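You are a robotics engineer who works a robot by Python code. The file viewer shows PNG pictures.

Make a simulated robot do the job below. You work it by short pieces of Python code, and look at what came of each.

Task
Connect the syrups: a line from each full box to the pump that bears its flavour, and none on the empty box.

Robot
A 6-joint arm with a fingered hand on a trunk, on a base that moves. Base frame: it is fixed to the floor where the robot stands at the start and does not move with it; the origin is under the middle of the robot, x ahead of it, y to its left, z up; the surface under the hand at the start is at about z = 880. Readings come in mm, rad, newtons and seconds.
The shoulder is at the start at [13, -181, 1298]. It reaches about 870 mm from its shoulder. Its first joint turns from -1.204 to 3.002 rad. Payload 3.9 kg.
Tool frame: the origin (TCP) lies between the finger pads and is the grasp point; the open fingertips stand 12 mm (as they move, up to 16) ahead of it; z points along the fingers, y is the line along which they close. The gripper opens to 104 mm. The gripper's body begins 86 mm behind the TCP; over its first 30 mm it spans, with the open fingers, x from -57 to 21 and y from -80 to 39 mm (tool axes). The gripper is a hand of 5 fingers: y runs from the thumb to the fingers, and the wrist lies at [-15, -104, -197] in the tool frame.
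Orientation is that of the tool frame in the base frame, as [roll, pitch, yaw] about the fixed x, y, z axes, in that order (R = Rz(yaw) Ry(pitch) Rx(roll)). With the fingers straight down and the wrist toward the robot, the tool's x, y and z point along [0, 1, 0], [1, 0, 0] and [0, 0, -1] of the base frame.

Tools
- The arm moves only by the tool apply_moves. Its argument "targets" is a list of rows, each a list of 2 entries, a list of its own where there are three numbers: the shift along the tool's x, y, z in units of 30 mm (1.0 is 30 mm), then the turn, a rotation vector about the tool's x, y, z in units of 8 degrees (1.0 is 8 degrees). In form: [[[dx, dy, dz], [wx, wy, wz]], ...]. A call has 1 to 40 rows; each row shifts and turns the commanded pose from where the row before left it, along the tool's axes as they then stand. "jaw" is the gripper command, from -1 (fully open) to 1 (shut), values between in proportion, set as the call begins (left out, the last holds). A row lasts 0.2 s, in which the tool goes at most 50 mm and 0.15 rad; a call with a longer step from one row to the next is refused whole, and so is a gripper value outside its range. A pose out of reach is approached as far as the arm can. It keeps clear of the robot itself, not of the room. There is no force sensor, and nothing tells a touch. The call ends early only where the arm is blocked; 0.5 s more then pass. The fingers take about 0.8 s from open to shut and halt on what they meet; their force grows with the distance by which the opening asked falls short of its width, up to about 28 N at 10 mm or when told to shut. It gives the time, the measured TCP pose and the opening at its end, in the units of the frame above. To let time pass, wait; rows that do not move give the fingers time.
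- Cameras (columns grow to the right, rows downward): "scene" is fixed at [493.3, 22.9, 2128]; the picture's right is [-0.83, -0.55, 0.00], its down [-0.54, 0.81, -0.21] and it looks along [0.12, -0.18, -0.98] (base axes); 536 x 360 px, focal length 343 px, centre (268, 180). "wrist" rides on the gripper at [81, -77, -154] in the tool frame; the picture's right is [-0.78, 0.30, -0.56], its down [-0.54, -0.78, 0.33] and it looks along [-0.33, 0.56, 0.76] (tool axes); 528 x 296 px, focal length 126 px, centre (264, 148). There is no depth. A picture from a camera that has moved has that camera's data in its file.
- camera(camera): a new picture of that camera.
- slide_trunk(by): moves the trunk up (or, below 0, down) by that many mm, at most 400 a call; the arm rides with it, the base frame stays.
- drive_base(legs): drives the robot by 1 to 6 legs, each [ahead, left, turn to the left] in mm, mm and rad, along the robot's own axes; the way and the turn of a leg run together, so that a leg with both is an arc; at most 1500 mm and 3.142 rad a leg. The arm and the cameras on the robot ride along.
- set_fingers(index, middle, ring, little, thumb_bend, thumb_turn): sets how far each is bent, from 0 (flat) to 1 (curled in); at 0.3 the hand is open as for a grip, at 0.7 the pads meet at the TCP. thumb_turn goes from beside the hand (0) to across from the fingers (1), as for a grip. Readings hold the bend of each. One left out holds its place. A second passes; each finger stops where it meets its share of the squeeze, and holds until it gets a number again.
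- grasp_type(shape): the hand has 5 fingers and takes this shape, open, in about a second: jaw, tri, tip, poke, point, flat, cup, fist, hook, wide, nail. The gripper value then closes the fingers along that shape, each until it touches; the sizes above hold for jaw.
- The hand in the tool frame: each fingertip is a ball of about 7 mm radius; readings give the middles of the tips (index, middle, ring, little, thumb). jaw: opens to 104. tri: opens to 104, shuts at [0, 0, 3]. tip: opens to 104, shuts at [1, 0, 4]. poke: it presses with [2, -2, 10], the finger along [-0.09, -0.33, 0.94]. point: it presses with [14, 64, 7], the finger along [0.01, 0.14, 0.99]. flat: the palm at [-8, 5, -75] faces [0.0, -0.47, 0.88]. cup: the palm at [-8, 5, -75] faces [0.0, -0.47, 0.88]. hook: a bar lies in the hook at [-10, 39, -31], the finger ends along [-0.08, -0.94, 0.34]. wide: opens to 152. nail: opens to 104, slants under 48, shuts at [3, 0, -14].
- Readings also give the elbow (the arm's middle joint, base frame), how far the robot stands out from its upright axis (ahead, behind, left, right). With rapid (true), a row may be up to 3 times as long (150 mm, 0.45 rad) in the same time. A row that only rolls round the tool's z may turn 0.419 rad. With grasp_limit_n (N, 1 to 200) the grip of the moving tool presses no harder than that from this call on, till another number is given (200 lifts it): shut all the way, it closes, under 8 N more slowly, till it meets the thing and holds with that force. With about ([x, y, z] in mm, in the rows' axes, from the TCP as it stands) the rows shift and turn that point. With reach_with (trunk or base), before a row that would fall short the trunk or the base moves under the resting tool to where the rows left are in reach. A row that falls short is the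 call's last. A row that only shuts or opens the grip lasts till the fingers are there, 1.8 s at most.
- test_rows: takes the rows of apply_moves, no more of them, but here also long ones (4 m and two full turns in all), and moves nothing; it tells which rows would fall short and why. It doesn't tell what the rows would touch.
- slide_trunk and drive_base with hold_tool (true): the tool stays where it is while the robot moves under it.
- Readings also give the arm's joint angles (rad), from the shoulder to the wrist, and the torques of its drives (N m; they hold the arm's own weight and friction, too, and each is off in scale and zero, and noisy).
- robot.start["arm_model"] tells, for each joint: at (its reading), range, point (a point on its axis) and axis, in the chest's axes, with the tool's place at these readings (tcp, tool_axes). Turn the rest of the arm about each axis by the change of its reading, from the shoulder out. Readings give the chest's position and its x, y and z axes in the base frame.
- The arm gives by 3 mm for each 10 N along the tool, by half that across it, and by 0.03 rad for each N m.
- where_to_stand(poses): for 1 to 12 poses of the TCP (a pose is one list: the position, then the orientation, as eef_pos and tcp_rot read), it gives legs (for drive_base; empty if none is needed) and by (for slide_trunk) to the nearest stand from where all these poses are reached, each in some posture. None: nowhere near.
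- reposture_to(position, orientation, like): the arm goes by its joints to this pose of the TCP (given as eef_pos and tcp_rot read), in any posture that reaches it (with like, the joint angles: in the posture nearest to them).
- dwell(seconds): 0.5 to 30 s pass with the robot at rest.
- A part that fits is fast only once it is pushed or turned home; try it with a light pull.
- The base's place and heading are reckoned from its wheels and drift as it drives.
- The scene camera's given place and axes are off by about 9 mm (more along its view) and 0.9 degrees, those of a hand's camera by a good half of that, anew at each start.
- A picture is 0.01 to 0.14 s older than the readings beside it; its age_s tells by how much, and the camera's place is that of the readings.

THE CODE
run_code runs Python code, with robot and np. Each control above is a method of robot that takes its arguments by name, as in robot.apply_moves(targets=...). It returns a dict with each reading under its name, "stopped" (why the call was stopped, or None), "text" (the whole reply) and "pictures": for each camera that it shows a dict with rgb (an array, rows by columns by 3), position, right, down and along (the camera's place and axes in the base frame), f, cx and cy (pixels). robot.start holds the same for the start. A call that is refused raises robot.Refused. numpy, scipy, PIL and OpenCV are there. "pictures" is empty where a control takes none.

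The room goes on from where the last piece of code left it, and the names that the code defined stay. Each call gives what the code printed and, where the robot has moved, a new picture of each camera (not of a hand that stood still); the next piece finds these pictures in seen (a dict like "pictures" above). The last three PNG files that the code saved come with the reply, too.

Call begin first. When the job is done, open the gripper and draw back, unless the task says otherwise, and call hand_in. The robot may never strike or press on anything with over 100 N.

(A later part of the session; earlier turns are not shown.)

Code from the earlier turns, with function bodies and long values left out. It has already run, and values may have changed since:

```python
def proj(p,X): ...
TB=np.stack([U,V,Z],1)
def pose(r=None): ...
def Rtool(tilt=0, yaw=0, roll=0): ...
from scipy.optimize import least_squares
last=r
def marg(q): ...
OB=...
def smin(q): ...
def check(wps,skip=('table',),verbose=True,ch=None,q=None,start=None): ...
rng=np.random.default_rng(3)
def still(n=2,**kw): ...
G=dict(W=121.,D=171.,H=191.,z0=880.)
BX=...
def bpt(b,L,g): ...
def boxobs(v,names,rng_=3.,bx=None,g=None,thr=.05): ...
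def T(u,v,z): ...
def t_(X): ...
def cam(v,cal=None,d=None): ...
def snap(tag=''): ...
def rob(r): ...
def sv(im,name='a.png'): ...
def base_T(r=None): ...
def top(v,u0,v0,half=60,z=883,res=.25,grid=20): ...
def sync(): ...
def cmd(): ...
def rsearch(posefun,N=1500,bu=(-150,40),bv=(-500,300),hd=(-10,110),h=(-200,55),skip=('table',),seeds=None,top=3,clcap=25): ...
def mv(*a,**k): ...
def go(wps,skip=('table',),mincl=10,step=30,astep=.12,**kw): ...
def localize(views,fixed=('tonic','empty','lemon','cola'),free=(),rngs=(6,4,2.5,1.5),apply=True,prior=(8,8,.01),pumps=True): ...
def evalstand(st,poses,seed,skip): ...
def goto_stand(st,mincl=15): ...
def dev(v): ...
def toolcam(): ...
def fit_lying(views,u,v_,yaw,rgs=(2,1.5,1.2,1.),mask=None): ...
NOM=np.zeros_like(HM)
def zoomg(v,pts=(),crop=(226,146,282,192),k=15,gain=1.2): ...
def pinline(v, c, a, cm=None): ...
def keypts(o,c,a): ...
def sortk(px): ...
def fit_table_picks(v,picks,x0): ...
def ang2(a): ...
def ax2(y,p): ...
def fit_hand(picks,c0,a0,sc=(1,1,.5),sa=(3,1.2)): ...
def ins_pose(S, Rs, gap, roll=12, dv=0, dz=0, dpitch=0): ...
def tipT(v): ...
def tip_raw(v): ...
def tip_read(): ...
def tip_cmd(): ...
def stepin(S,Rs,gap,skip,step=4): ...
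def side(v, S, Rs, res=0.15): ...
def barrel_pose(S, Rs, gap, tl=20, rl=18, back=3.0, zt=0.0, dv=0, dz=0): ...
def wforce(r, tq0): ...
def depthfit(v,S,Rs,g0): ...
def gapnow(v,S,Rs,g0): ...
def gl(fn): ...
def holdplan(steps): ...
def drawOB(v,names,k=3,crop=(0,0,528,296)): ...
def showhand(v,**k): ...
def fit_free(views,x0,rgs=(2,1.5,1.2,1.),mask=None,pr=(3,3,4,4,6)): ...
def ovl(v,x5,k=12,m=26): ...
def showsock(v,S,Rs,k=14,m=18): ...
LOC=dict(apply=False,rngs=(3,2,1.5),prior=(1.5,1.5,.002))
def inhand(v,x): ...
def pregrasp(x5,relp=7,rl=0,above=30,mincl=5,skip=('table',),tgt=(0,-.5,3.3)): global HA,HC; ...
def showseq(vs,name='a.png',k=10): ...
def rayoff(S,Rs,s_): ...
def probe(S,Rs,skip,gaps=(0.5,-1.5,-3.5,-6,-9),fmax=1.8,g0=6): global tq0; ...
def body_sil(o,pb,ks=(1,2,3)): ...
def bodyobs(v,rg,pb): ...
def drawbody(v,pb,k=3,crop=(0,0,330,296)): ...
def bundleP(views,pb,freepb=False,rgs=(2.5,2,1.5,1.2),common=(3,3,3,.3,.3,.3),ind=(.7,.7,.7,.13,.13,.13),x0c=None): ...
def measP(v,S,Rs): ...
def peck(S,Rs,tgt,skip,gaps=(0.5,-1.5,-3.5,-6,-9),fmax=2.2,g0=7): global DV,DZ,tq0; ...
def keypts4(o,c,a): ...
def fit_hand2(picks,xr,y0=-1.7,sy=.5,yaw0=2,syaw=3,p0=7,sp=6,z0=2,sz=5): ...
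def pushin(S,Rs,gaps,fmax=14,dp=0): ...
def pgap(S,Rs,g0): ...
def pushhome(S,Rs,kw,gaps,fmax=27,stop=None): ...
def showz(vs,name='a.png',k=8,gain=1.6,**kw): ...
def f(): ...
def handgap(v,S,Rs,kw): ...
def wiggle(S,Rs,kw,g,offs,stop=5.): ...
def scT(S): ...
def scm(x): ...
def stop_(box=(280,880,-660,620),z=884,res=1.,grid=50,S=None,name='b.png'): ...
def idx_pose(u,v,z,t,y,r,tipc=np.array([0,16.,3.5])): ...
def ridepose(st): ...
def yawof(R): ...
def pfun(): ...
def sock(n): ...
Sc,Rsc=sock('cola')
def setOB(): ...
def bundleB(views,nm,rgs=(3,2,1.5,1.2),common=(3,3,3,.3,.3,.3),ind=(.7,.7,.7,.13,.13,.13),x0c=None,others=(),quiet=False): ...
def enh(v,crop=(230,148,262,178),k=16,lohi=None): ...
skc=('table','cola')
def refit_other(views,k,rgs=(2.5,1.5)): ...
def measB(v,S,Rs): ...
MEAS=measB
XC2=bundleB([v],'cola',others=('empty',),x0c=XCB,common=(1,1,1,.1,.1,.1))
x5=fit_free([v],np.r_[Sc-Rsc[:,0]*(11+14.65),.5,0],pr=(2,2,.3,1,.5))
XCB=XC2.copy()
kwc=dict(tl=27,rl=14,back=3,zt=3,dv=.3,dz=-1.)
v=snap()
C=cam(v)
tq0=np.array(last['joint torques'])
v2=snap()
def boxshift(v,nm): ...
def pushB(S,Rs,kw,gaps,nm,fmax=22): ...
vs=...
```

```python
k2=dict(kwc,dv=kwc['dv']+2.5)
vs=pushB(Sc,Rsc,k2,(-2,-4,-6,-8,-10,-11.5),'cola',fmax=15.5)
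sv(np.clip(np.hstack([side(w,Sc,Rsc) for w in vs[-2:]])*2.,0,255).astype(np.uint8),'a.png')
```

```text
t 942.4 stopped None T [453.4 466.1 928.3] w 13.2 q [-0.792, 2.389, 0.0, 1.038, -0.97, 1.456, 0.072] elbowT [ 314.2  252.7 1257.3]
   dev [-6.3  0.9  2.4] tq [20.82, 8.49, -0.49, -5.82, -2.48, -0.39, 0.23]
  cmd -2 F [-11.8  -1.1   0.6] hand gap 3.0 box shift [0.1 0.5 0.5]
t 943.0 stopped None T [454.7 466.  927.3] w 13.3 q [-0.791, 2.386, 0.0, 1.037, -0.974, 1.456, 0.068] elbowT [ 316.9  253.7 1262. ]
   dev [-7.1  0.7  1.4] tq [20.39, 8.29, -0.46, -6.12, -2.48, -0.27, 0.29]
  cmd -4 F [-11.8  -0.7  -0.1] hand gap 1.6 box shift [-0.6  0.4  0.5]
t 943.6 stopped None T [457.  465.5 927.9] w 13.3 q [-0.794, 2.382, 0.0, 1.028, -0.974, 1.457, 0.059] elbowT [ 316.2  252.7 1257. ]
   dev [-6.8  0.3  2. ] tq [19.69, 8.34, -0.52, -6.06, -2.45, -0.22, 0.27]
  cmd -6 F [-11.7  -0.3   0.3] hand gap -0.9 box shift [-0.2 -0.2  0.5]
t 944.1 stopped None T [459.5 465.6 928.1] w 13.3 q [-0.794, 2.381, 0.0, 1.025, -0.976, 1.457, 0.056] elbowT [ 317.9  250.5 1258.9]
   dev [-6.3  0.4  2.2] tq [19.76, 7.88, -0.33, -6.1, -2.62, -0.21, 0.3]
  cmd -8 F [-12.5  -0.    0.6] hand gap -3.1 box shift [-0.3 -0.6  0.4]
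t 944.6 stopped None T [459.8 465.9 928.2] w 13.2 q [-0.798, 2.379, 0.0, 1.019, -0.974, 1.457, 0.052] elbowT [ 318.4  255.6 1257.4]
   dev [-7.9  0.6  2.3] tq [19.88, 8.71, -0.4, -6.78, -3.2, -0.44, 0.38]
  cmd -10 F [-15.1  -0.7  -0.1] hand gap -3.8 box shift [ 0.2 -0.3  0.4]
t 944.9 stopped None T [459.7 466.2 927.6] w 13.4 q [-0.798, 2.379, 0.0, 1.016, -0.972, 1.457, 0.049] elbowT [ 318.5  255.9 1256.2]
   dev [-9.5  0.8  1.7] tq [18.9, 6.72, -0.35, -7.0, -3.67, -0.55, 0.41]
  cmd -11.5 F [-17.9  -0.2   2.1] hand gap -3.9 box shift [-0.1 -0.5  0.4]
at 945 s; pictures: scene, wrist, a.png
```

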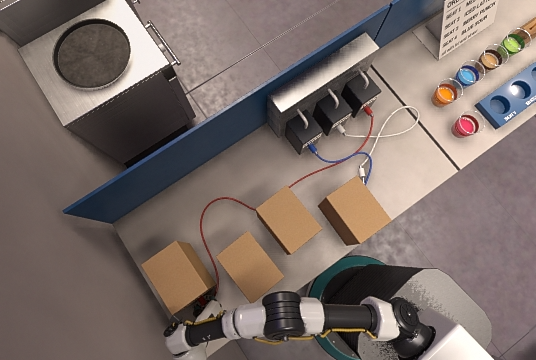

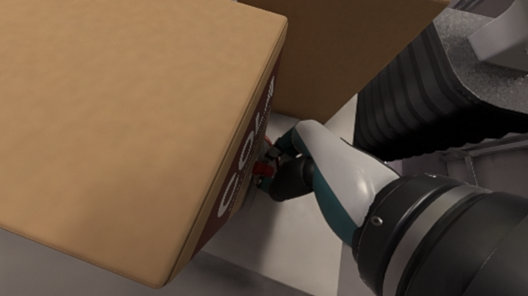

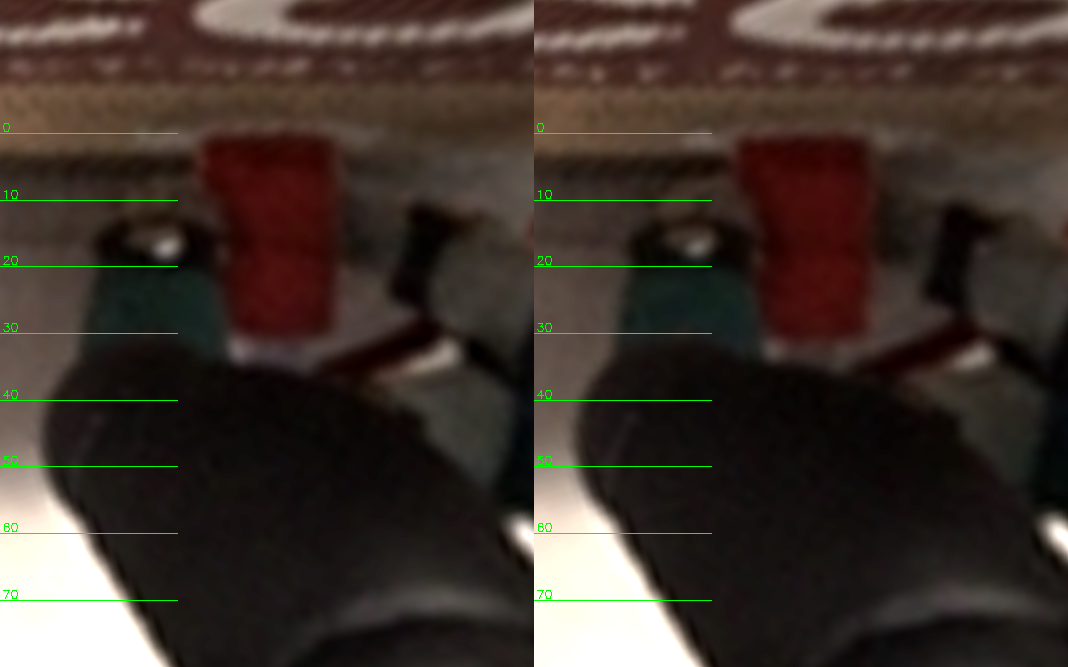

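```python
vs=pushB(Sc,Rsc,k2,(-5,-1,1),'cola')
mv([barrel_pose(Sc,Rsc,-2,**k2)],step=4,test=False)
still(3,jaw=.5)
p,R=cmd()
mv([(p-R[:,2]*30,R),(p-R[:,2]*40+TB@[-40,0,0],R)],step=8,test=False)
v=snap();bundleB([v],'cola',x0c=XCB,common=(1,1,1,.1,.1,.1))
sv(np.clip(np.hstack([side(w,Sc,Rsc) for w in (vs[-1],v)])*2.,0,255).astype(np.uint8),'a.png')
```

```text
t 945.7 stopped None T [459.3 466.1 926.7] w 13.4 q [-0.794, 2.382, 0.0, 1.028, -0.976, 1.456, 0.061] elbowT [ 318.8  255.9 1257.9]
   dev [-3.5  0.9  0.8] tq [20.36, 9.38, -0.41, -5.24, -1.97, -0.15, 0.37]
  cmd -5 F [-9.3 -0.3 -0.3] hand gap -2.0 box shift [-1.9 -2.2  0.6]
t 946.5 stopped None T [458.3 467.7 927.2] w 13.4 q [-0.791, 2.389, 0.0, 1.038, -0.979, 1.452, 0.072] elbowT [ 315.1  255.  1259.5]
   dev [-0.5  2.4  1.3] tq [19.91, 11.89, -0.44, -4.11, 0.13, -0.18, 0.08]
  cmd -1 F [ 0.3 -2.4 -0.9] hand gap -1.3 box shift [-0.9 -0.8  0.4]
t 947.0 stopped None T [458.2 466.5 925.9] w 13.4 q [-0.789, 2.389, 0.0, 1.045, -0.983, 1.449, 0.079] elbowT [ 313.4  253.2 1262.4]
   dev [1.4 1.3 0. ] tq [20.43, 12.52, -0.46, -2.82, 1.22, 0.07, -0.13]
  cmd 1 F [ 5.6 -2.1 -0.9] hand gap -0.9 box shift [-0.7 -0.1  0.3]
t 947.5 stopped None T [458.6 466.8 926. ] w 13.4 q [-0.791, 2.389, 0.0, 1.038, -0.981, 1.45, 0.073] elbowT [ 313.4  253.2 1262.4]
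   dev [-1.1  1.6  0.1] tq [20.45, 11.3, -0.47, -4.18, 0.42, -0.13, -0.14]
t 949.2 stopped None T [457.5 466.2 926.4] w 26.6 q [-0.791, 2.388, 0.0, 1.037, -0.979, 1.45, 0.073] elbowT [ 311.9  254.1 1261. ]
t 951.7 stopped None T [400.  457.4 962.8] w 26.5 q [-0.658, 2.457, 0.0, 1.216, -0.967, 1.496, 0.201] elbowT [ 298.1  242.8 1297. ]
   dev [-1.7  0.9  2.3] tq [18.97, 10.51, -0.52, -3.76, 0.2, 0.37, -0.08]
n [66] med 0.14 common [0.75, -0.96, 0.6, 0.12, -0.41, -0.37] sd [0.58, 0.58, 0.58, 0.09, 0.08, 0.09]
at 952 s; pictures: scene, wrist, a.png
```

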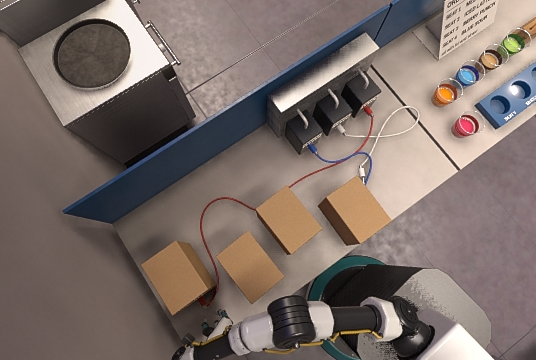

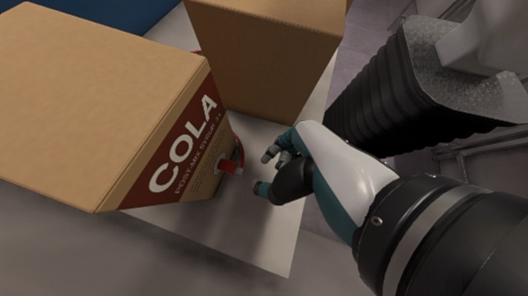

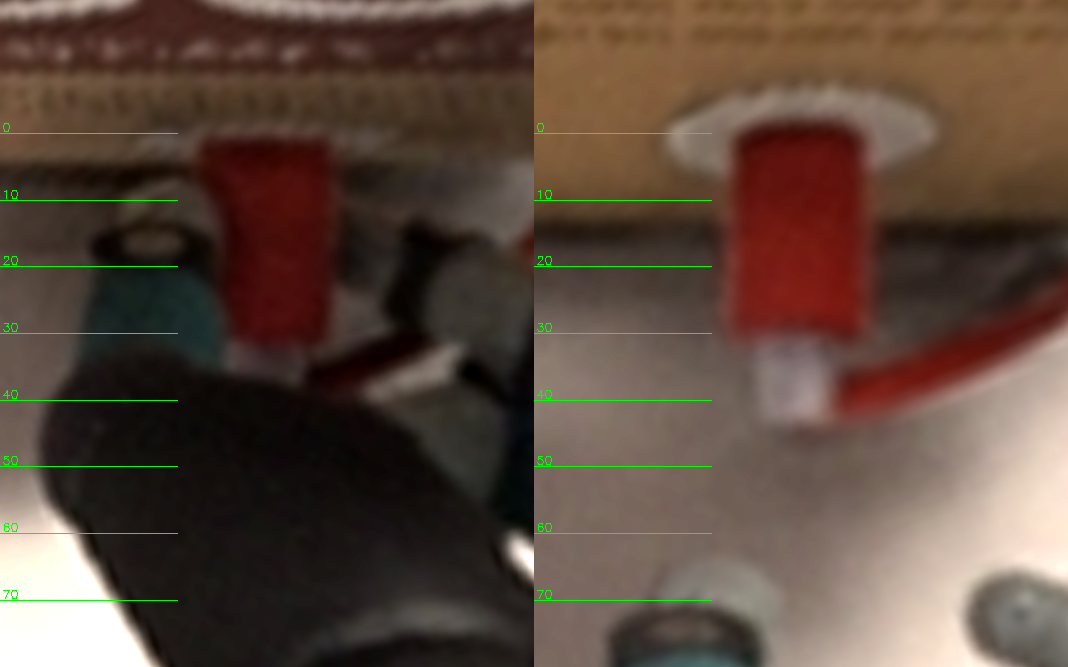

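```python
go([(T(370,430,1120),Rtool(15,10,10)),(T(380,380,1140),Rtool(10,30,5))])
_=stop_((280,760,-660,200),res=.7)
```

```text
check ok True margin 0.09 sv 128 (49, 'left', 'w3', [398.0, 454.0, 978.0]) q [-0.09, 2.39, 1.38, -1.15, 1.9, -0.52] elbow [ 329.  129. 1366.]
t 954.1 stopped None T [ 378.8  381.9 1141.7] w 26.5 q [-0.098, 2.416, 0.0, 1.384, -1.133, 1.897, -0.517] elbowT [ 324.4  130.2 1370.7]
   dev [-1.2  1.9  1.7] tq [12.47, 14.08, -0.37, -3.35, 0.21, 0.4, 0.06]
at 954 s; pictures: scene, wrist, b.png
```

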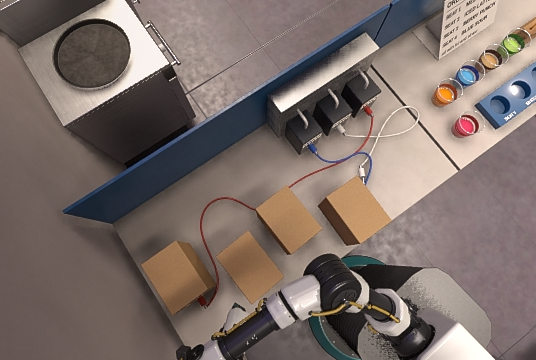

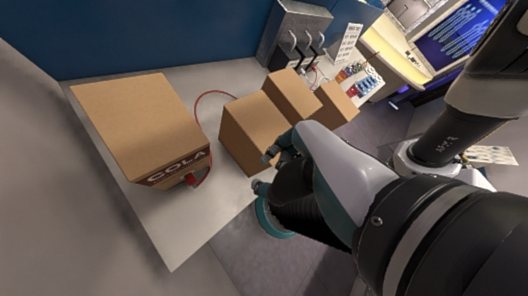

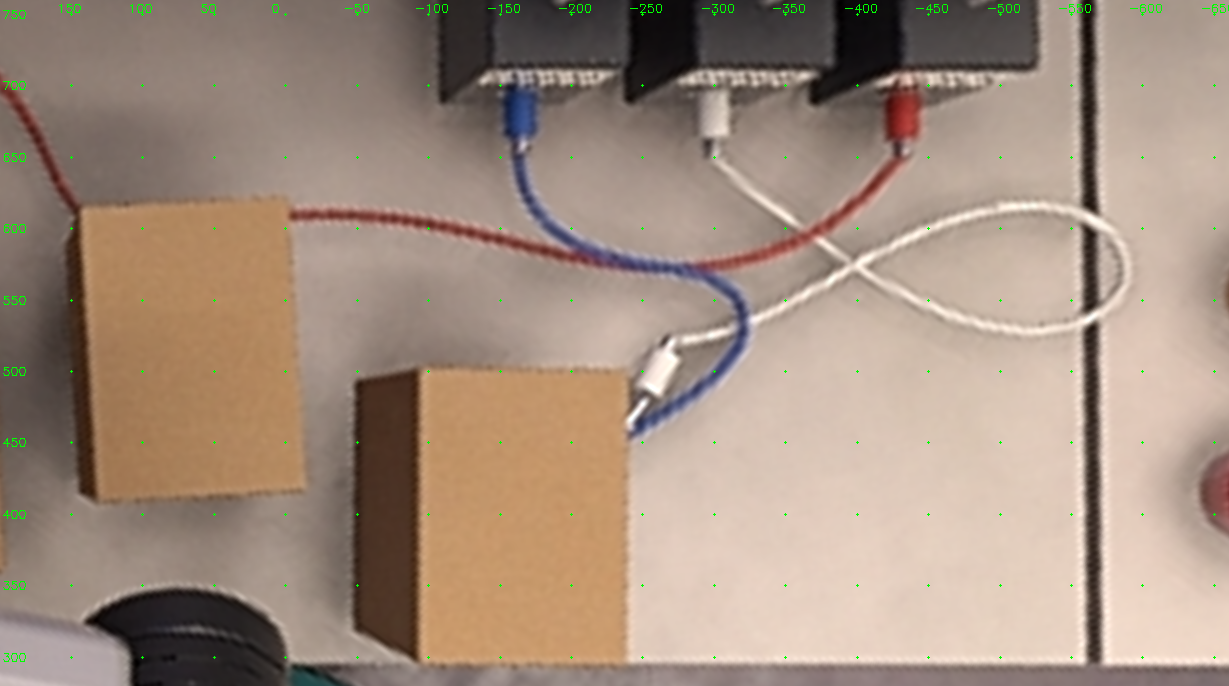

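```python
OBs=dict(OB);del OB['lemon']
def pfun():
    t,r=rng.uniform(35,55),0
    return [(T(295,-108,945),Rtool(t,0,r)),(T(380,-90,945),Rtool(t,0,r)),(T(459,-80,945),Rtool(t,0,r))],(t,r),.2*abs(t-48)
rsearch(pfun,N=2500,bu=(-450,-100),bv=(-520,-100),hd=(40,100),h=(-230,0),seeds=['upF'],top=8)
OB.update(OBs)
```

```text
upF 242
    90 [-349.0, -213.0, 68.0, -173.0] [48.0, 0.0] 0.3 74 (25, 'tonic', 'h5') [-0.35, 2.14, 1.85, -1.87, 1.7, 0.4]
    90 [-276.0, -135.0, 64.0, -102.0] [47.0, 0.0] 0.3 73 (25, 'tonic', 'h5') [-0.68, 2.27, 2.05, -1.85, 1.53, 0.76]
    90 [-224.0, -374.0, 95.0, -86.0] [49.0, 0.0] 0.33 62 (25, 'tonic', 'h5') [-0.74, 2.08, 1.76, -1.62, 1.66, 0.8]
    90 [-374.0, -385.0, 82.0, -219.0] [49.0, 0.0] 0.27 57 (25, 'tonic', 'h5') [-0.34, 2.21, 1.46, -1.71, 1.72, 0.2]
    90 [-248.0, -483.0, 95.0, -170.0] [49.0, 0.0] 0.28 80 (25, 'tonic', 'h5') [-0.6, 2.29, 1.47, -1.45, 1.71, 0.48]
    90 [-347.0, -250.0, 72.0, -136.0] [47.0, 0.0] 0.25 92 (25, 'tonic', 'h5') [-0.56, 2.2, 1.73, -1.77, 1.58, 0.44]
    89 [-257.0, -267.0, 83.0, -98.0] [55.0, 0.0] 0.35 67 (26, 'tonic', 'h5') [-0.75, 2.17, 1.93, -1.76, 1.66, 0.93]
    89 [-339.0, -438.0, 84.0, -229.0] [48.0, 0.0] 0.23 57 (25, 'tonic', 'h5') [-0.39, 2.33, 1.41, -1.55, 1.71, 0.21]
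downF 1
    68 [-314.0, -265.0, 88.0, -15.0] [44.0, 0.0] 0.08 36 (24, 'tonic', 'h5') [-0.45, 1.47, 1.69, -2.28, 1.91, 0.4]
at 954 s; pictures: none, as the robot has not moved
```

```python
st=np.array([-290,-320,80,-155.]);p,R=ridepose(st);print(t_(p),yawof(R))
goto_stand(st);sync()
v=snap();localize([v]);sync();print(base_T(),t_(cmd()[0]))
for P_,t,y in [((330,-300,1130),10,20),((360,-330,1110),10,45),((330,-290,1120),20,40)]:
    check([(T(*P_),Rtool(t,y,5))],start=cmd())
```

```text
[ 259.1  -40.3 1140. ] 11.898955119854781
drive clearance (79, 'empty', 'h12')
t 957.6 stopped None T [ 256.6  -33.  1141.4] w 26.5 q [-0.099, 2.417, 0.0, 1.382, -1.129, 1.897, -0.515] elbowT [ 130.3 -257.6 1371.8]
base [-281.9 -313.    80. ]
loc n 291 med 0.19 corr [-1.9 -5.2] yaw -0.33 {}
(-285.42878908608594, -315.02171441385866, 79.69738086595083) [ 256.2  -37.9 1141.3]
check ok False margin 0.00 sv 6 (81, 'lemon', 'h11', [288.0, -150.0, 1136.0]) q [1.08, 2.09, 1.88, -2.02, 2.01, -1.06] elbow [ 221. -374. 1167.]
check ok False margin 0.00 sv 8 (71, 'lemon', 'h11', [295.0, -147.0, 1130.0]) q [1.46, 2.05, 2.08, -2.24, 2.01, -1.67] elbow [ 224. -360. 1163.]
check ok False margin 0.00 sv 7 (75, 'lemon', 'h11', [288.0, -146.0, 1132.0]) q [1.44, 1.96, 2.12, -1.96, 2.01, -1.21] elbow [ 228. -326. 1161.]
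at 958 s; pictures: scene, wrist
```

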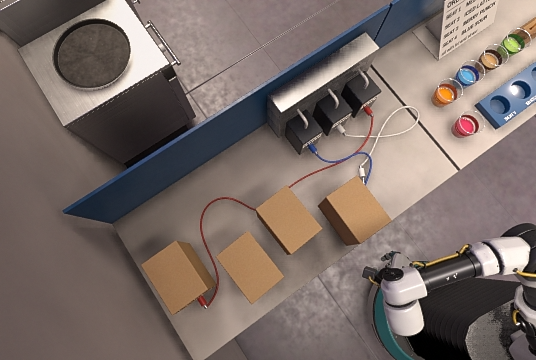

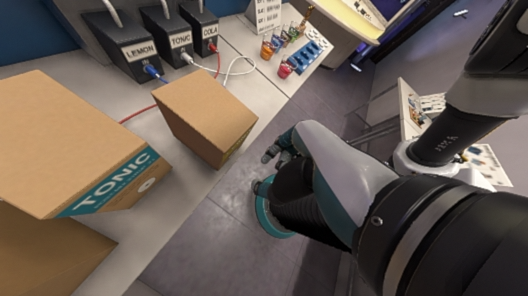

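```python
Rq=Rtool(48,0,0)
go([(T(235,-70,1080),Rtool(35,5,3)),(T(260,-108,980),Rq),(T(290,-108.5,947),Rq)],jaw=-.35,skip=('table',))
v=snap();localize([v],free=('lemon',),apply=False,rngs=(4,2.5,1.5),prior=(2,2,.003));print(dev(v),last['fingertips'])
```

```text
check ok True margin 0.13 sv 96 (34, 'lemon', 'h11', [290.0, -109.0, 947.0]) q [-0.48, 2.24, 1.82, -1.64, 1.69, 0.58] elbow [ 177. -212. 1286.]
t 960.2 stopped None T [ 288.2 -109.3  947.2] w 69.9 q [-0.483, 2.26, 0.0, 1.831, -1.623, 1.686, 0.597] elbowT [ 176.2 -210.7 1290.5]
   dev [-1.8 -0.8  0.2] tq [14.82, 12.67, -0.43, -1.29, 0.0, 0.74, -0.09]
loc n 103 med 0.11 corr [1.5 0.8] yaw 0.01 {'lemon': ([322.2, -107.8], -0.6)}
(array([ 1.2,  0.4, -0.3]), array([0.2, 0.1, 0. ])) [[-0.4, 41.9, 4.3], [-7.9, -4.6, -47.1], [-24.6, -6.6, -54.6], [-37.4, -8.4, -62.3], [1.0, -43.4, 2.5]]
at 960 s; pictures: scene, wrist
```

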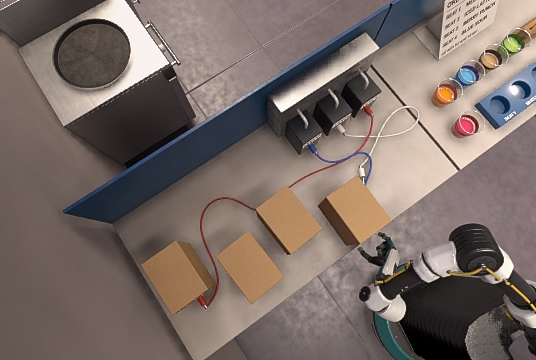

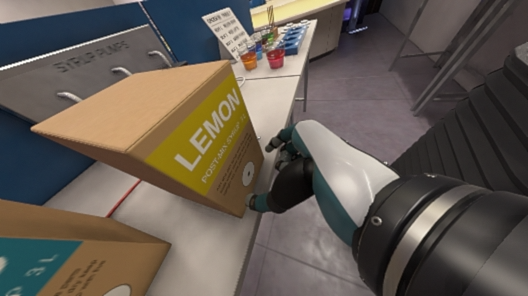

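```python
def boxfit(nm,guess):
    BX[nm]=np.array(guess,float);v=snap();localize([v],free=(nm,),apply=False,rngs=(8,5,3,1.5),prior=(2,2,.003));setOB();return v
mv([(T(306,-108,945),Rq)],step=6,test=False);tq0=np.array(last['joint torques'])
for P_ in [(314,-108),(322,-107),(330,-105),(345,-101)]:
    mv([(T(*P_,945),Rq)],step=4,test=False);F=wforce(last,tq0);print('  F',F,last['fingertips'][0],last['fingertips'][4])
    if -F[0]>32: break
v=boxfit('lemon',[max(322,t_(pose()[0])[0]+9),t_(pose()[0])[1],BX['lemon'][2]])
```

```text
t 961.2 stopped None T [ 305.9 -106.6  945.7] w 69.9 q [-0.48, 2.225, 0.0, 1.789, -1.662, 1.695, 0.552] elbowT [ 182.8 -219.  1285.7]
   dev [-0.1  1.4  0.7] tq [14.61, 12.45, -0.51, -1.47, -0.12, 0.72, -0.1]
t 962.3 stopped None T [ 310.6 -108.3  947.5] w 69.3 q [-0.473, 2.206, 0.0, 1.77, -1.674, 1.702, 0.527] elbowT [ 181.7 -223.3 1282.7]
   dev [-3.4 -0.3  2.5] tq [13.0, 12.62, -0.46, -3.1, -1.71, 0.54, -0.06]
  F [-9.5  1.4  3. ] [-1.2, 41.9, 3.9] [-0.9, -42.8, 2.2]
t 963.5 stopped None T [ 315.  -108.9  948.2] w 68.3 q [-0.473, 2.199, 0.0, 1.745, -1.677, 1.703, 0.501] elbowT [ 186.  -225.2 1278.4]
   dev [-7.  -1.9  3.2] tq [13.82, 13.35, -0.38, -3.85, -3.11, 0.28, 0.15]
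  F [-15.   -0.6   2. ] [-2.9, 42.1, 3.0] [-3.8, -41.5, 3.2]
t 964.6 stopped None T [ 324.9 -107.3  946.1] w 67.8 q [-0.478, 2.192, 0.0, 1.717, -1.689, 1.696, 0.476] elbowT [ 184.6 -224.7 1277.9]
   dev [-5.1 -2.3  1.1] tq [14.19, 13.95, -0.53, -3.75, -2.84, 0.07, 0.18]
  F [-12.7  -2.6   0.8] [-3.6, 43.5, 3.7] [-4.0, -41.3, 2.2]
t 965.9 stopped None T [ 340.4 -103.   946.4] w 68.8 q [-0.487, 2.185, 0.0, 1.665, -1.702, 1.682, 0.429] elbowT [ 187.7 -225.2 1276.6]
   dev [-4.6 -2.   1.4] tq [14.17, 14.61, -0.38, -4.51, -3.02, 0.05, 0.12]
  F [-13.6  -2.7   0.1] [-3.1, 44.6, 2.8] [-4.9, -41.0, 2.5]
loc n 90 med 0.11 corr [-0.2  0.8] yaw 0.07 {'lemon': ([349.4, -107.1], 0.2)}
at 966 s; pictures: scene, wrist
```

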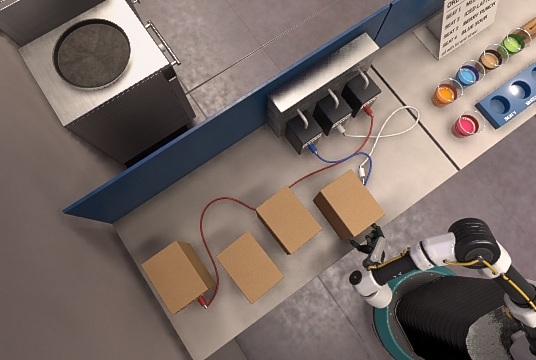

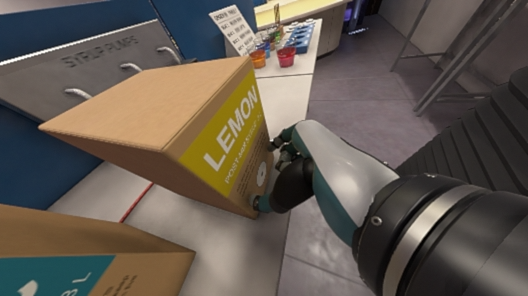

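```python
for P_ in [(372,-92),(400,-82)]:
    mv([(T(*P_,945),Rq)],step=5,test=False);F=wforce(last,tq0);print('  F',F,last['fingertips'][0],last['fingertips'][4])
    v=boxfit('lemon',[t_(pose()[0])[0]+9,t_(pose()[0])[1]-4,BX['lemon'][2]])
_=stop_((280,760,-660,200),res=.7)
```

```text
t 967.7 stopped None T [366.3 -93.2 946.3] w 70.1 q [-0.529, 2.196, 0.0, 1.555, -1.698, 1.641, 0.353] elbowT [ 187.4 -214.2 1272.3]
   dev [-5.7 -1.2  1.3] tq [15.12, 15.38, -0.4, -4.69, -3.14, -0.14, 0.08]
  F [-13.2  -4.   -1.6] [-3.8, 47.5, 3.5] [-3.6, -40.9, 2.2]
loc n 98 med 0.15 corr [-0.1  0.9] yaw 0.04 {'lemon': ([374.5, -101.7], -0.6)}
t 969.4 stopped None T [396.4 -84.5 944.9] w 74.4 q [-0.588, 2.215, 0.0, 1.431, -1.679, 1.587, 0.269] elbowT [ 185.3 -203.6 1269.2]
   dev [-3.6 -2.5 -0.1] tq [16.9, 13.96, -0.42, -4.29, -2.8, -0.62, 0.03]
  F [-12.4  -5.   -0.7] [-2.7, 48.3, 2.9] [-3.1, -40.7, 3.0]
loc n 91 med 0.13 corr [1.  1.7] yaw -0.03 {'lemon': ([405.2, -93.5], -1.5)}
at 969 s; pictures: scene, wrist, b.png
```

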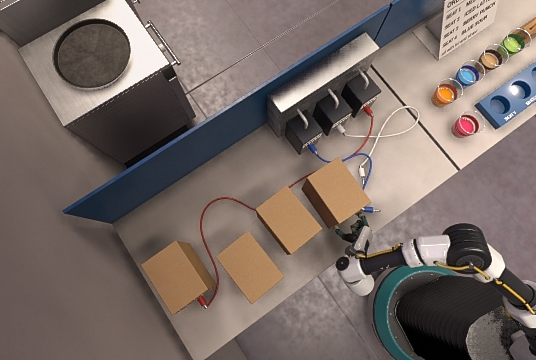

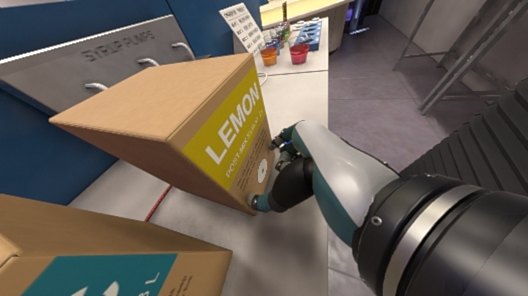

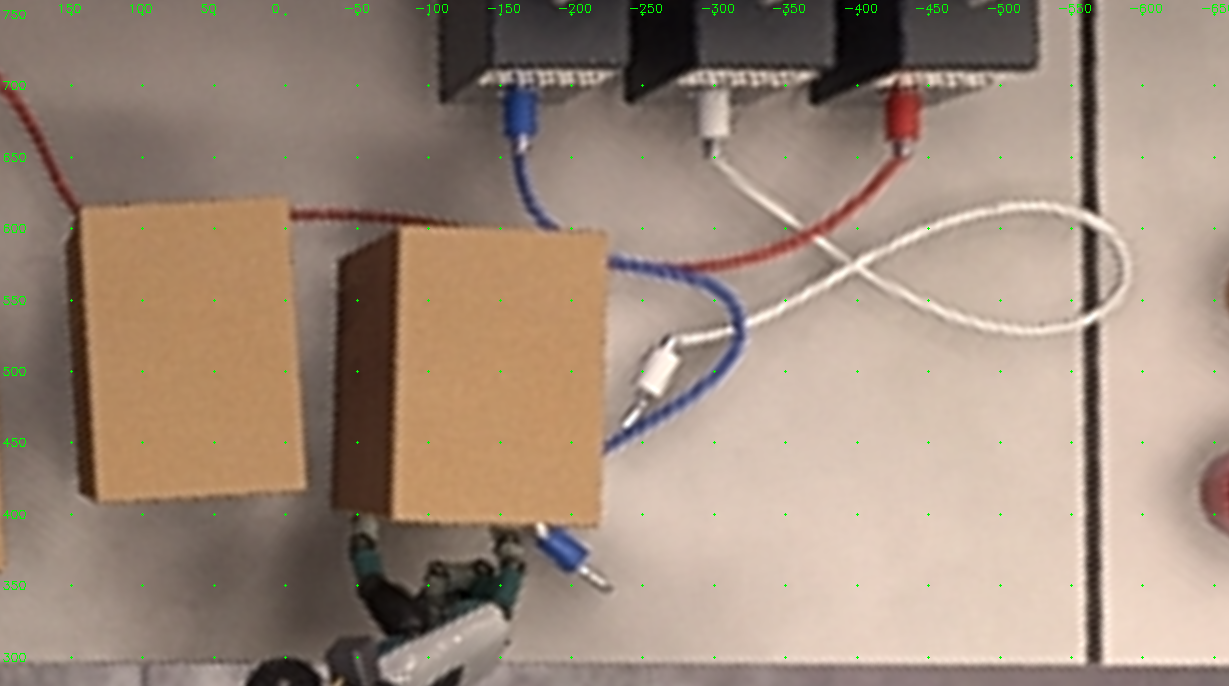

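```python
OBs=dict(OB);del OB['lemon'];check([(T(430,-71,945),Rq),(T(460,-67,945),Rq)],start=cmd());OB.update(OBs)
for P_ in [(428,-71),(448,-66)]:
    mv([(T(*P_,945),Rq)],step=5,test=False);F=wforce(last,tq0);print('  F',F,last['fingertips'][0],last['fingertips'][4])
    v=boxfit('lemon',[t_(pose()[0])[0]+9,t_(pose()[0])[1]-10,BX['lemon'][2]])
_=stop_((280,760,-660,200),res=.7)
```

```text
check ok True margin 0.32 sv 101 (12, 'tonic', 'h5', [460.0, -67.0, 945.0]) q [-0.75, 2.24, 1.12, -1.61, 1.45, 0.07] elbow [ 182. -177. 1245.]
t 971.4 stopped None T [423.8 -72.5 945.5] w 69.7 q [-0.665, 2.244, 0.0, 1.286, -1.632, 1.527, 0.18] elbowT [ 182.8 -187.  1259. ]
   dev [-4.2 -1.5  0.5] tq [18.26, 13.83, -0.5, -5.18, -3.52, -0.58, 0.03]
  F [-15.7  -3.7  -2.3] [-2.7, 46.0, 2.6] [-2.0, -40.2, 3.2]
loc n 91 med 0.13 corr [1.1 2.4] yaw -0.10 {'lemon': ([433.6, -91.1], -1.1)}
t 973.4 stopped None T [442.2 -67.8 946. ] w 68.8 q [-0.714, 2.255, 0.0, 1.19, -1.604, 1.491, 0.117] elbowT [ 182.9 -182.2 1252.8]
   dev [-5.8 -1.8  1. ] tq [18.5, 13.97, -0.47, -5.68, -3.76, -0.71, 0.01]
  F [-17.2  -3.3  -3. ] [-3.8, 47.0, 3.3] [-2.0, -40.2, 3.2]
loc n 92 med 0.19 corr [1.1 2.7] yaw -0.05 {'lemon': ([450.1, -86.9], -1.7)}
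at 973 s; pictures: scene, wrist, b.png
```

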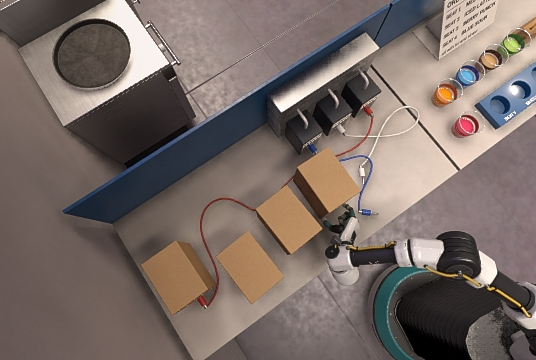

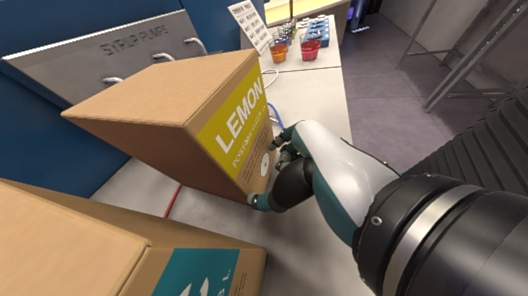

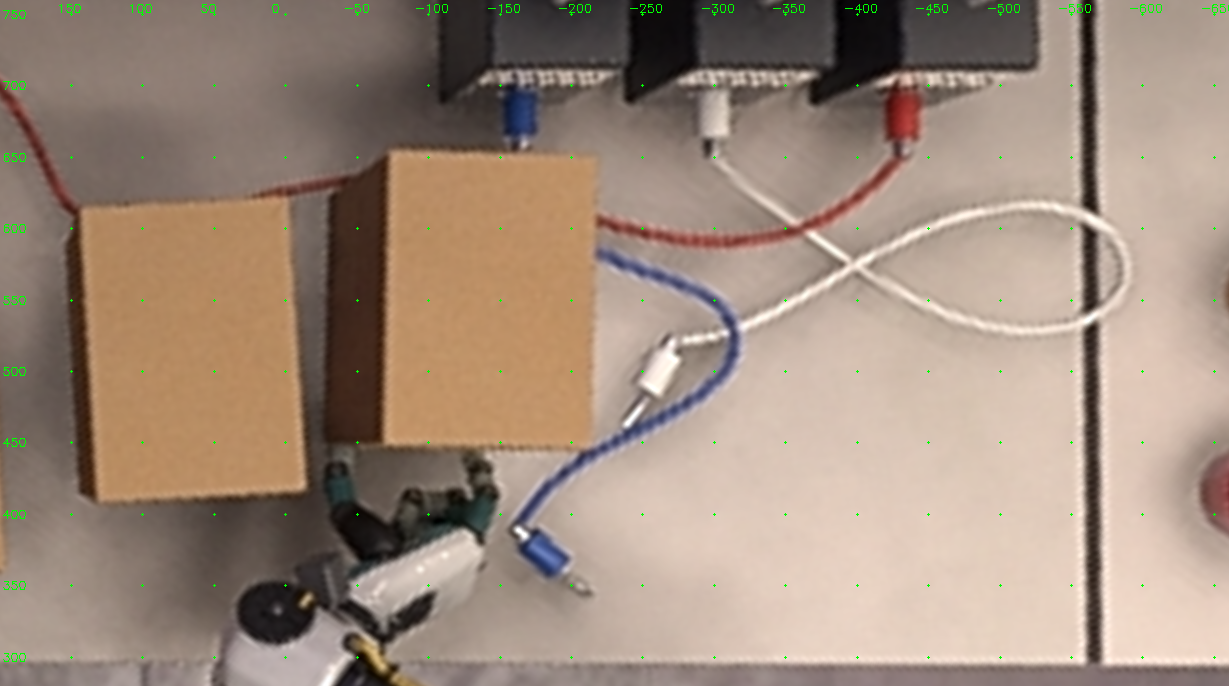

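```python
Rq2=Rtool(48,10,0)
mv([(T(428,-68,945),Rq),(T(420,-98,945),Rq2),(T(426,-98,945),Rq2)],step=6,test=False);tq0=np.array(last['joint torques']);print(last['fingertips'][0])
for P_ in [(438,-98),(445,-98),(450,-98)]:
    mv([(T(*P_,945),Rq2)],step=4,test=False);F=wforce(last,tq0);print('  F',F,last['fingertips'][0],last['fingertips'][4])
    v=boxfit('lemon',BX['lemon']+[3,0,.01]);print('back right',bpt(BX['lemon'],[1,-.5,0],G),'centre',bpt(BX['lemon'],[.5,0,0],G))
```

```text
t 976.7 stopped None T [426.  -99.9 944.7] w 68.7 q [-0.363, 1.988, 0.0, 1.55, -2.028, 1.637, 0.122] elbowT [ 211.9 -274.8 1239.3]
   dev [ 0.  -1.9 -0.3] tq [13.0, 16.83, -0.42, -1.67, -0.53, 0.5, -0.12]
[-0.5, 42.2, 3.9]
t 977.8 stopped None T [ 431.5 -100.7  948. ] w 68.1 q [-0.367, 1.983, 0.0, 1.515, -2.025, 1.625, 0.099] elbowT [ 212.6 -274.6 1237.2]
   dev [-6.5 -2.7  3. ] tq [10.94, 17.26, -0.41, -4.31, -2.76, -0.36, -0.03]
  F [-13.7  -0.9   3.2] [-3.5, 41.6, 4.2] [-0.1, -43.2, 3.2]
loc n 85 med 0.10 corr [1.3 1.7] yaw 0.12 {'lemon': ([452.0, -88.1], -1.6)}
back right [ 625.1 -154.6  880. ] centre [539.4 -90.5 880. ]
t 978.8 stopped None T [ 440.5 -101.9  945.2] w 70.1 q [-0.384, 1.988, 0.0, 1.482, -2.012, 1.6, 0.087] elbowT [ 212.5 -271.7 1238.8]
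   dev [-4.5 -3.9  0.2] tq [14.12, 18.82, -0.47, -4.17, -3.45, -0.21, -0.15]
  F [-13.1  -2.5  -1.6] [0.4, 45.6, 2.7] [-0.1, -43.2, 3.2]
loc n 97 med 0.20 corr [1.5 1.7] yaw -0.08 {'lemon': ([459.1, -94.2], 2.8)}
back right [ 636.7 -147.5  880. ] centre [546.4 -90.  880. ]
t 980.0 stopped None T [ 444.1 -102.   945.3] w 74.4 q [-0.387, 1.988, 0.0, 1.466, -2.014, 1.592, 0.075] elbowT [ 212.5 -271.7 1238.8]
   dev [-5.9 -4.   0.3] tq [13.86, 19.97, -0.52, -3.99, -3.4, -0.79, -0.19]
  F [-13.   -5.1  -1.4] [0.2, 43.8, 5.2] [-0.1, -43.2, 3.2]
loc n 94 med 0.11 corr [0.9 1.8] yaw -0.04 {'lemon': ([463.2, -95.0], 3.7)}
back right [ 641.7 -145.4  880. ] centre [550.5 -89.4 880. ]
at 980 s; pictures: scene, wrist
```

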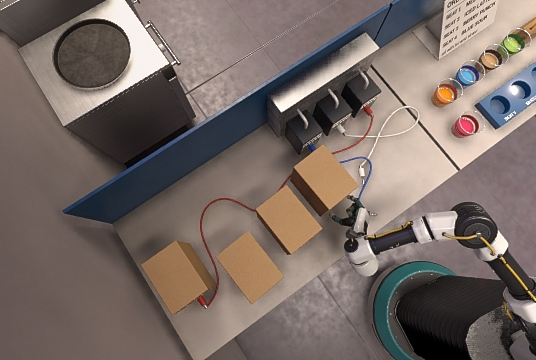

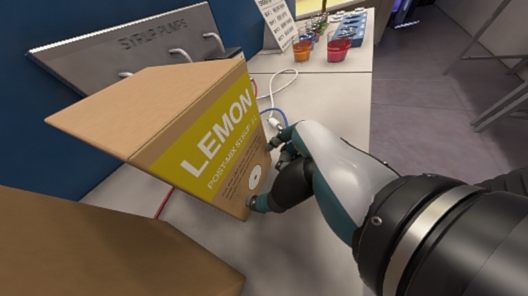

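```python
mv([(T(415,-100,955),Rq2)],step=8,test=False)
go([(T(370,-115,1000),Rtool(35,10,5)),(T(350,-130,1010),Rtool(20,15,8))],jaw=.3)
v=snap();localize([v],free=('lemon',),apply=True,rngs=(4,2.5,1.5),prior=(3,3,.004));setOB();sync()
sv(top(v,400,-200,120,890,.3,20),'a.png')
_=stop_((280,760,-660,200),res=.7)
```

```text
t 981.5 stopped None T [ 416.  -101.2  954.2] w 68.8 q [-0.284, 1.948, 0.0, 1.607, -2.072, 1.709, 0.117] elbowT [ 214.  -288.3 1236.1]
   dev [ 1.  -1.2 -0.8] tq [11.14, 18.36, -0.47, -1.74, -0.34, 0.36, 0.01]
check ok False margin 0.00 sv 5 (50, 'lemon', 'h11', [404.0, -104.0, 966.0]) q [0.79, 1.3, 1.74, -2.41, 2.01, -0.64] elbow [ 221. -353. 1202.]
Traceback (most recent call last):
  File "code293", line 2, in <module>
    go([(T(370,-115,1000),Rtool(35,10,5)),(T(350,-130,1010),Rtool(20,15,8))],jaw=.3)
    ~~^^^^^^^^^^^^^^^^^^^^^^^^^^^^^^^^^^^^^^^^^^^^^^^^^^^^^^^^^^^^^^^^^^^^^^^^^^^^^^
  File "code69", line 10, in go
    if not ok or cl[0]<mincl or sm<12: raise Halt('own check')
                                       ^^^^^^^^^^^^^^^^^^^^^^^
Halt: own check
at 982 s; pictures: scene, wrist
```

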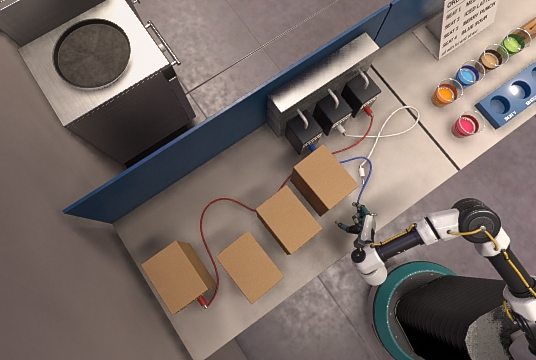

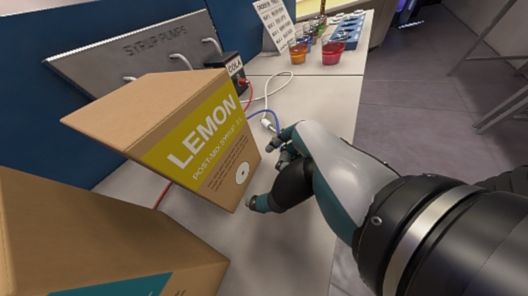

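```python
Sl,Rsl=sock('lemon');print(Sl)
def pfun():
    t=rng.uniform(10,25)
    return [(T(372,-182,893),Rtool(t,45,0)),(T(368,-180,896),Rtool(t,0,2)),(T(365,-170,894),Rtool(t,-50,6))],(t,),0
rsearch(pfun,N=2500,bu=(-450,-50),bv=(-560,-150),hd=(30,100),h=(-230,0),seeds=['upF'],top=5)
PL=[(T(372,-150,893),Rtool(5,120,0)),(T(360,-120,930),Rtool(5,60,8)),ins_pose(Sl,Rsl,62,12),ins_pose(Sl,Rsl,-15,12),barrel_pose(Sl,Rsl,0,tl=27,rl=14,back=3,zt=3)]
rsearch(lambda:(PL,(0,),0),N=2500,bu=(-400,0),bv=(-560,-200),hd=(40,110),h=(-230,0),seeds=['upF'],top=5,skip=('table','lemon'))
```

```text
[463.2 -95.  924.3]
upF 151
    48 [-322.0, -170.0, 46.0, -186.0] [25.0] 0.0 55 (14, 'lemon', 'w3') [-0.21, 2.04, 1.81, -2.06, 1.07, -0.74]
    46 [-322.0, -282.0, 57.0, -191.0] [22.0] 0.07 75 (10, 'lemon', 'w3') [-0.27, 2.11, 1.73, -1.92, 1.14, -0.69]
    45 [-356.0, -259.0, 54.0, -206.0] [21.0] 0.04 71 (11, 'lemon', 'h8') [-0.28, 2.16, 1.61, -1.82, 1.06, -0.85]
    44 [-389.0, -190.0, 51.0, -210.0] [19.0] 0.1 53 (8, 'lemon', 'h8') [-0.18, 2.01, 1.51, -1.88, 1.09, -1.09]
    39 [-358.0, -216.0, 50.0, -189.0] [20.0] 0.02 71 (9, 'lemon', 'h8') [-0.39, 2.21, 1.58, -1.8, 0.96, -0.86]
upF 11
    43 [-19.0, -557.0, 92.0, -127.0] [0] 0.03 50 (10, 'lemon', 'h3') [-0.43, 2.2, 2.09, -2.11, 0.98, -0.92]
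    42 [-104.0, -546.0, 86.0, -99.0] [0] 0.03 62 (10, 'lemon', 'h3') [-0.57, 2.16, 1.86, -2.13, 0.78, -1.11]
    41 [-77.0, -556.0, 88.0, -96.0] [0] 0.01 70 (10, 'lemon', 'h3') [-0.62, 2.26, 1.9, -2.14, 0.77, -0.96]
    41 [-172.0, -552.0, 82.0, -181.0] [0] 0.03 47 (10, 'lemon', 'h3') [-0.14, 1.94, 1.74, -1.92, 0.93, -1.71]
    41 [-82.0, -449.0, 82.0, -39.0] [0] 0.01 50 (10, 'lemon', 'h3') [-0.85, 2.32, 2.08, -2.53, 0.82, -0.53]
at 982 s; pictures: none, as the robot has not moved
```

```python
for ys in [(45,20,0),(10,-20,-50)]:
    print(ys)
    def pfun():
        t=rng.uniform(20,32)
        return [(T(372-(45-y)*.15,-182,893),Rtool(t,y,0 if y>0 else 6)) for y in ys],(t,),0
    rsearch(pfun,N=2500,bu=(-450,-50),bv=(-560,-150),hd=(30,100),h=(-200,-120),seeds=['upF'],top=6)
```

```text
(45, 20, 0)
upF 240
    90 [-419.0, -163.0, 55.0, -128.0] [20.0] 0.25 60 (48, 'lemon', 'h8') [-0.53, 1.94, 1.31, -1.9, 0.85, -1.04]
    90 [-348.0, -450.0, 77.0, -150.0] [24.0] 0.28 73 (53, 'table', 'h2') [-0.5, 2.03, 1.39, -1.86, 1.12, -0.64]
    90 [-401.0, -460.0, 80.0, -188.0] [20.0] 0.27 58 (48, 'lemon', 'h8') [-0.34, 1.93, 1.16, -1.81, 1.19, -0.97]
    90 [-217.0, -541.0, 86.0, -187.0] [29.0] 0.26 59 (48, 'table', 'h2') [-0.26, 2.02, 1.75, -1.94, 1.45, -0.27]
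    90 [-321.0, -354.0, 70.0, -127.0] [21.0] 0.3 59 (52, 'lemon', 'h8') [-0.47, 1.98, 1.6, -1.99, 1.16, -0.58]
    90 [-93.0, -512.0, 91.0, -148.0] [24.0] 0.27 59 (53, 'table', 'h2') [-0.41, 2.12, 2.03, -1.81, 1.47, 0.1]
(10, -20, -50)
upF 330
    86 [-370.0, -247.0, 60.0, -200.0] [30.0] 0.2 87 (27, 'lemon', 'w3') [-0.4, 2.16, 1.49, -1.75, 1.35, -0.28]
    85 [-364.0, -159.0, 57.0, -172.0] [29.0] 0.3 38 (25, 'lemon', 'w3') [-0.24, 1.87, 1.59, -2.04, 1.48, -0.37]
    82 [-399.0, -178.0, 57.0, -182.0] [28.0] 0.15 71 (32, 'lemon', 'h8') [-0.44, 2.08, 1.39, -1.79, 1.28, -0.44]
    79 [-345.0, -219.0, 59.0, -165.0] [31.0] 0.21 89 (21, 'lemon', 'w3') [-0.49, 2.14, 1.59, -1.82, 1.32, -0.15]
    79 [-409.0, -223.0, 64.0, -198.0] [23.0] 0.19 53 (22, 'lemon', 'h8') [-0.23, 1.91, 1.3, -1.87, 1.49, -0.61]
    78 [-345.0, -218.0, 60.0, -188.0] [29.0] 0.27 68 (19, 'lemon', 'w3') [-0.3, 2.03, 1.61, -1.87, 1.46, -0.27]
at 982 s; pictures: none, as the robot has not moved
```

```python
PP=[(T(372,-182,960),Rtool(27,45,0)),(T(372,-182,893),Rtool(27,45,0)),(T(366,-182,896),Rtool(27,0,3)),(T(360,-178,894),Rtool(27,-50,6))]
for st in [(-380,-260,60,-195),(-380,-300,63,-195),(-400,-280,62,-200),(-380,-340,67,-195),(-360,-380,70,-190)]:
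    E,m,sm,cl,qs=evalstand(st,PP,[-0.3,2.0,1.5,-1.9,1.1,-.8],('table',));print(st,round(E),cl,[round(float(marg(q)),2) for q in qs],[round(smin(q)) for q in qs])
```

```text
(-380, -260, 60, -195) 477 (29, 'lemon', 'h8') [0.53, 0.62, 0.0, 0.0] [1, 3, 101, 98]
(-380, -300, 63, -195) 18 (29, 'lemon', 'h8') [0.56, 0.69, 0.28, 0.03] [15, 14, 112, 48]
(-400, -280, 62, -200) 60 (29, 'lemon', 'h8') [0.58, 0.74, 0.3, 0.0] [11, 31, 106, 23]
(-380, -340, 67, -195) 60 (29, 'lemon', 'h8') [0.52, 0.66, 0.29, 0.0] [12, 11, 108, 20]
(-360, -380, 70, -190) 442 (29, 'lemon', 'h8') [0.49, 0.49, 0.0, 0.0] [14, 20, 107, 68]
at 982 s; pictures: none, as the robot has not moved
```

```python
tci=np.array([0,42.,4]);cc=np.array([392,-161.])
def arc(t,y,r,angs,rad=56,z=890): return [idx_pose(*(cc+rad*np.array([np.cos(np.radians(a)),np.sin(np.radians(a))])),z,t,y,r,tci) for a in angs]
def pfun():
    t,y=rng.uniform(10,35),rng.uniform(10,60)
    return arc(t,y,10,(245,180,115)),(t,y),0
rsearch(pfun,N=2500,bu=(-420,-100),bv=(-560,-300),hd=(60,100),h=(-200,-120),seeds=['upF'],top=8)
```

```text
upF 329
    90 [-388.0, -519.0, 79.0, -158.0] [24.0, 59.0] 0.28 56 (62, 'table', 'h2') [-0.35, 1.9, 1.29, -1.75, 0.97, -1.03]
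    90 [-392.0, -519.0, 82.0, -182.0] [21.0, 42.0] 0.26 69 (65, 'table', 'h2') [-0.39, 1.98, 1.15, -1.6, 1.15, -0.9]
    90 [-410.0, -410.0, 77.0, -157.0] [31.0, 23.0] 0.26 61 (54, 'table', 'h2') [-0.43, 1.94, 1.26, -1.78, 1.19, -0.43]
    90 [-230.0, -550.0, 92.0, -183.0] [18.0, 19.0] 0.25 57 (44, 'tonic', 'h8') [-0.19, 1.9, 1.43, -1.63, 1.62, -0.25]
    90 [-411.0, -311.0, 68.0, -149.0] [17.0, 29.0] 0.26 64 (54, 'tonic', 'h8') [-0.43, 1.94, 1.23, -1.63, 1.17, -0.88]
    90 [-309.0, -519.0, 86.0, -182.0] [11.0, 30.0] 0.26 66 (37, 'tonic', 'h8') [-0.28, 1.94, 1.24, -1.56, 1.47, -0.74]
    90 [-253.0, -541.0, 93.0, -154.0] [27.0, 14.0] 0.26 53 (58, 'table', 'h2') [-0.33, 1.89, 1.42, -1.72, 1.54, -0.05]
    90 [-366.0, -518.0, 87.0, -199.0] [34.0, 18.0] 0.25 64 (51, 'table', 'h2') [-0.3, 1.96, 1.23, -1.77, 1.4, -0.28]
at 982 s; pictures: none, as the robot has not moved
```

```python
go([(T(370,-75,1010),Rtool(40,8,3)),(T(310,-40,1120),Rtool(25,15,8))])
st=np.array([-340,-500,82,-155.]);print(evalstand(st,arc(22,35,10,(245,180,115)),[-0.3,1.95,1.25,-1.65,1.2,-.8],('table',))[:4])
goto_stand(st);sync()
v=snap();localize([v],free=('lemon',),rngs=(6,4,2.5,1.5));setOB();sync();print(base_T(),t_(cmd()[0]))
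go([(T(335,-175,1010),Rtool(22,35,10))])
v=snap();localize([v],**LOC);x=fit_lying([v],372,-182,-135,mask=NOM,rgs=(5,3,2,1.5,1.2))
sv(top(v,400,-200,120,890,.3,20),'a.png')
```

```text
check ok True margin 0.24 sv 56 (51, 'lemon', 'h11', [404.0, -94.0, 969.0]) q [-0.03, 2.3, 1.49, -1.41, 1.77, -0.35] elbow [ 154. -287. 1348.]
t 983.6 stopped None T [ 308.1  -41.2 1119.8] w 68.8 q [-0.026, 2.306, 0.0, 1.494, -1.401, 1.768, -0.351] elbowT [ 151.  -287.9 1352.3]
   dev [-1.9 -1.2 -0.2] tq [12.77, 15.38, -0.58, -3.06, -0.13, 0.32, -0.07]
(0, np.float64(0.2183468377563056), np.float64(72.00016716388764), (64, 'table', 'h2'))
drive clearance (143, 'tonic', 'h10')
t 986.0 stopped None T [ 245.7 -206.3 1119.7] w 68.8 q [-0.024, 2.307, 0.0, 1.496, -1.403, 1.768, -0.349] elbowT [  98.4 -462.3 1353.8]
base [-344.6 -499.4   82.2]
loc n 252 med 0.09 corr [-1.2  1.9] yaw -0.11 {'lemon': ([462.1, -94.5], 3.1)}
(-346.3597460523383, -496.2942984207517, 82.04699101383292) [ 245.3 -204.  1119.7]
check ok True margin 0.27 sv 82 (105, 'lemon', 'h11', [335.0, -175.0, 1010.0]) q [-0.17, 2.05, 1.33, -1.63, 1.45, -0.72] elbow [ 143. -452. 1273.]
t 987.4 stopped None T [ 333.9 -175.2 1010.2] w 68.8 q [-0.161, 2.065, 0.0, 1.347, -1.623, 1.454, -0.702] elbowT [ 141.8 -455.9 1278.1]
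   dev [-1.1 -0.2  0.2] tq [12.95, 18.61, -0.42, -2.23, -0.18, 0.1, 0.03]
loc n 222 med 0.11 corr [0.8 1.4] yaw 0.00 {}
plug [ 373.8 -183.9 -133.5] n 11 med 0.21
at 987 s; pictures: scene, wrist, a.png
```

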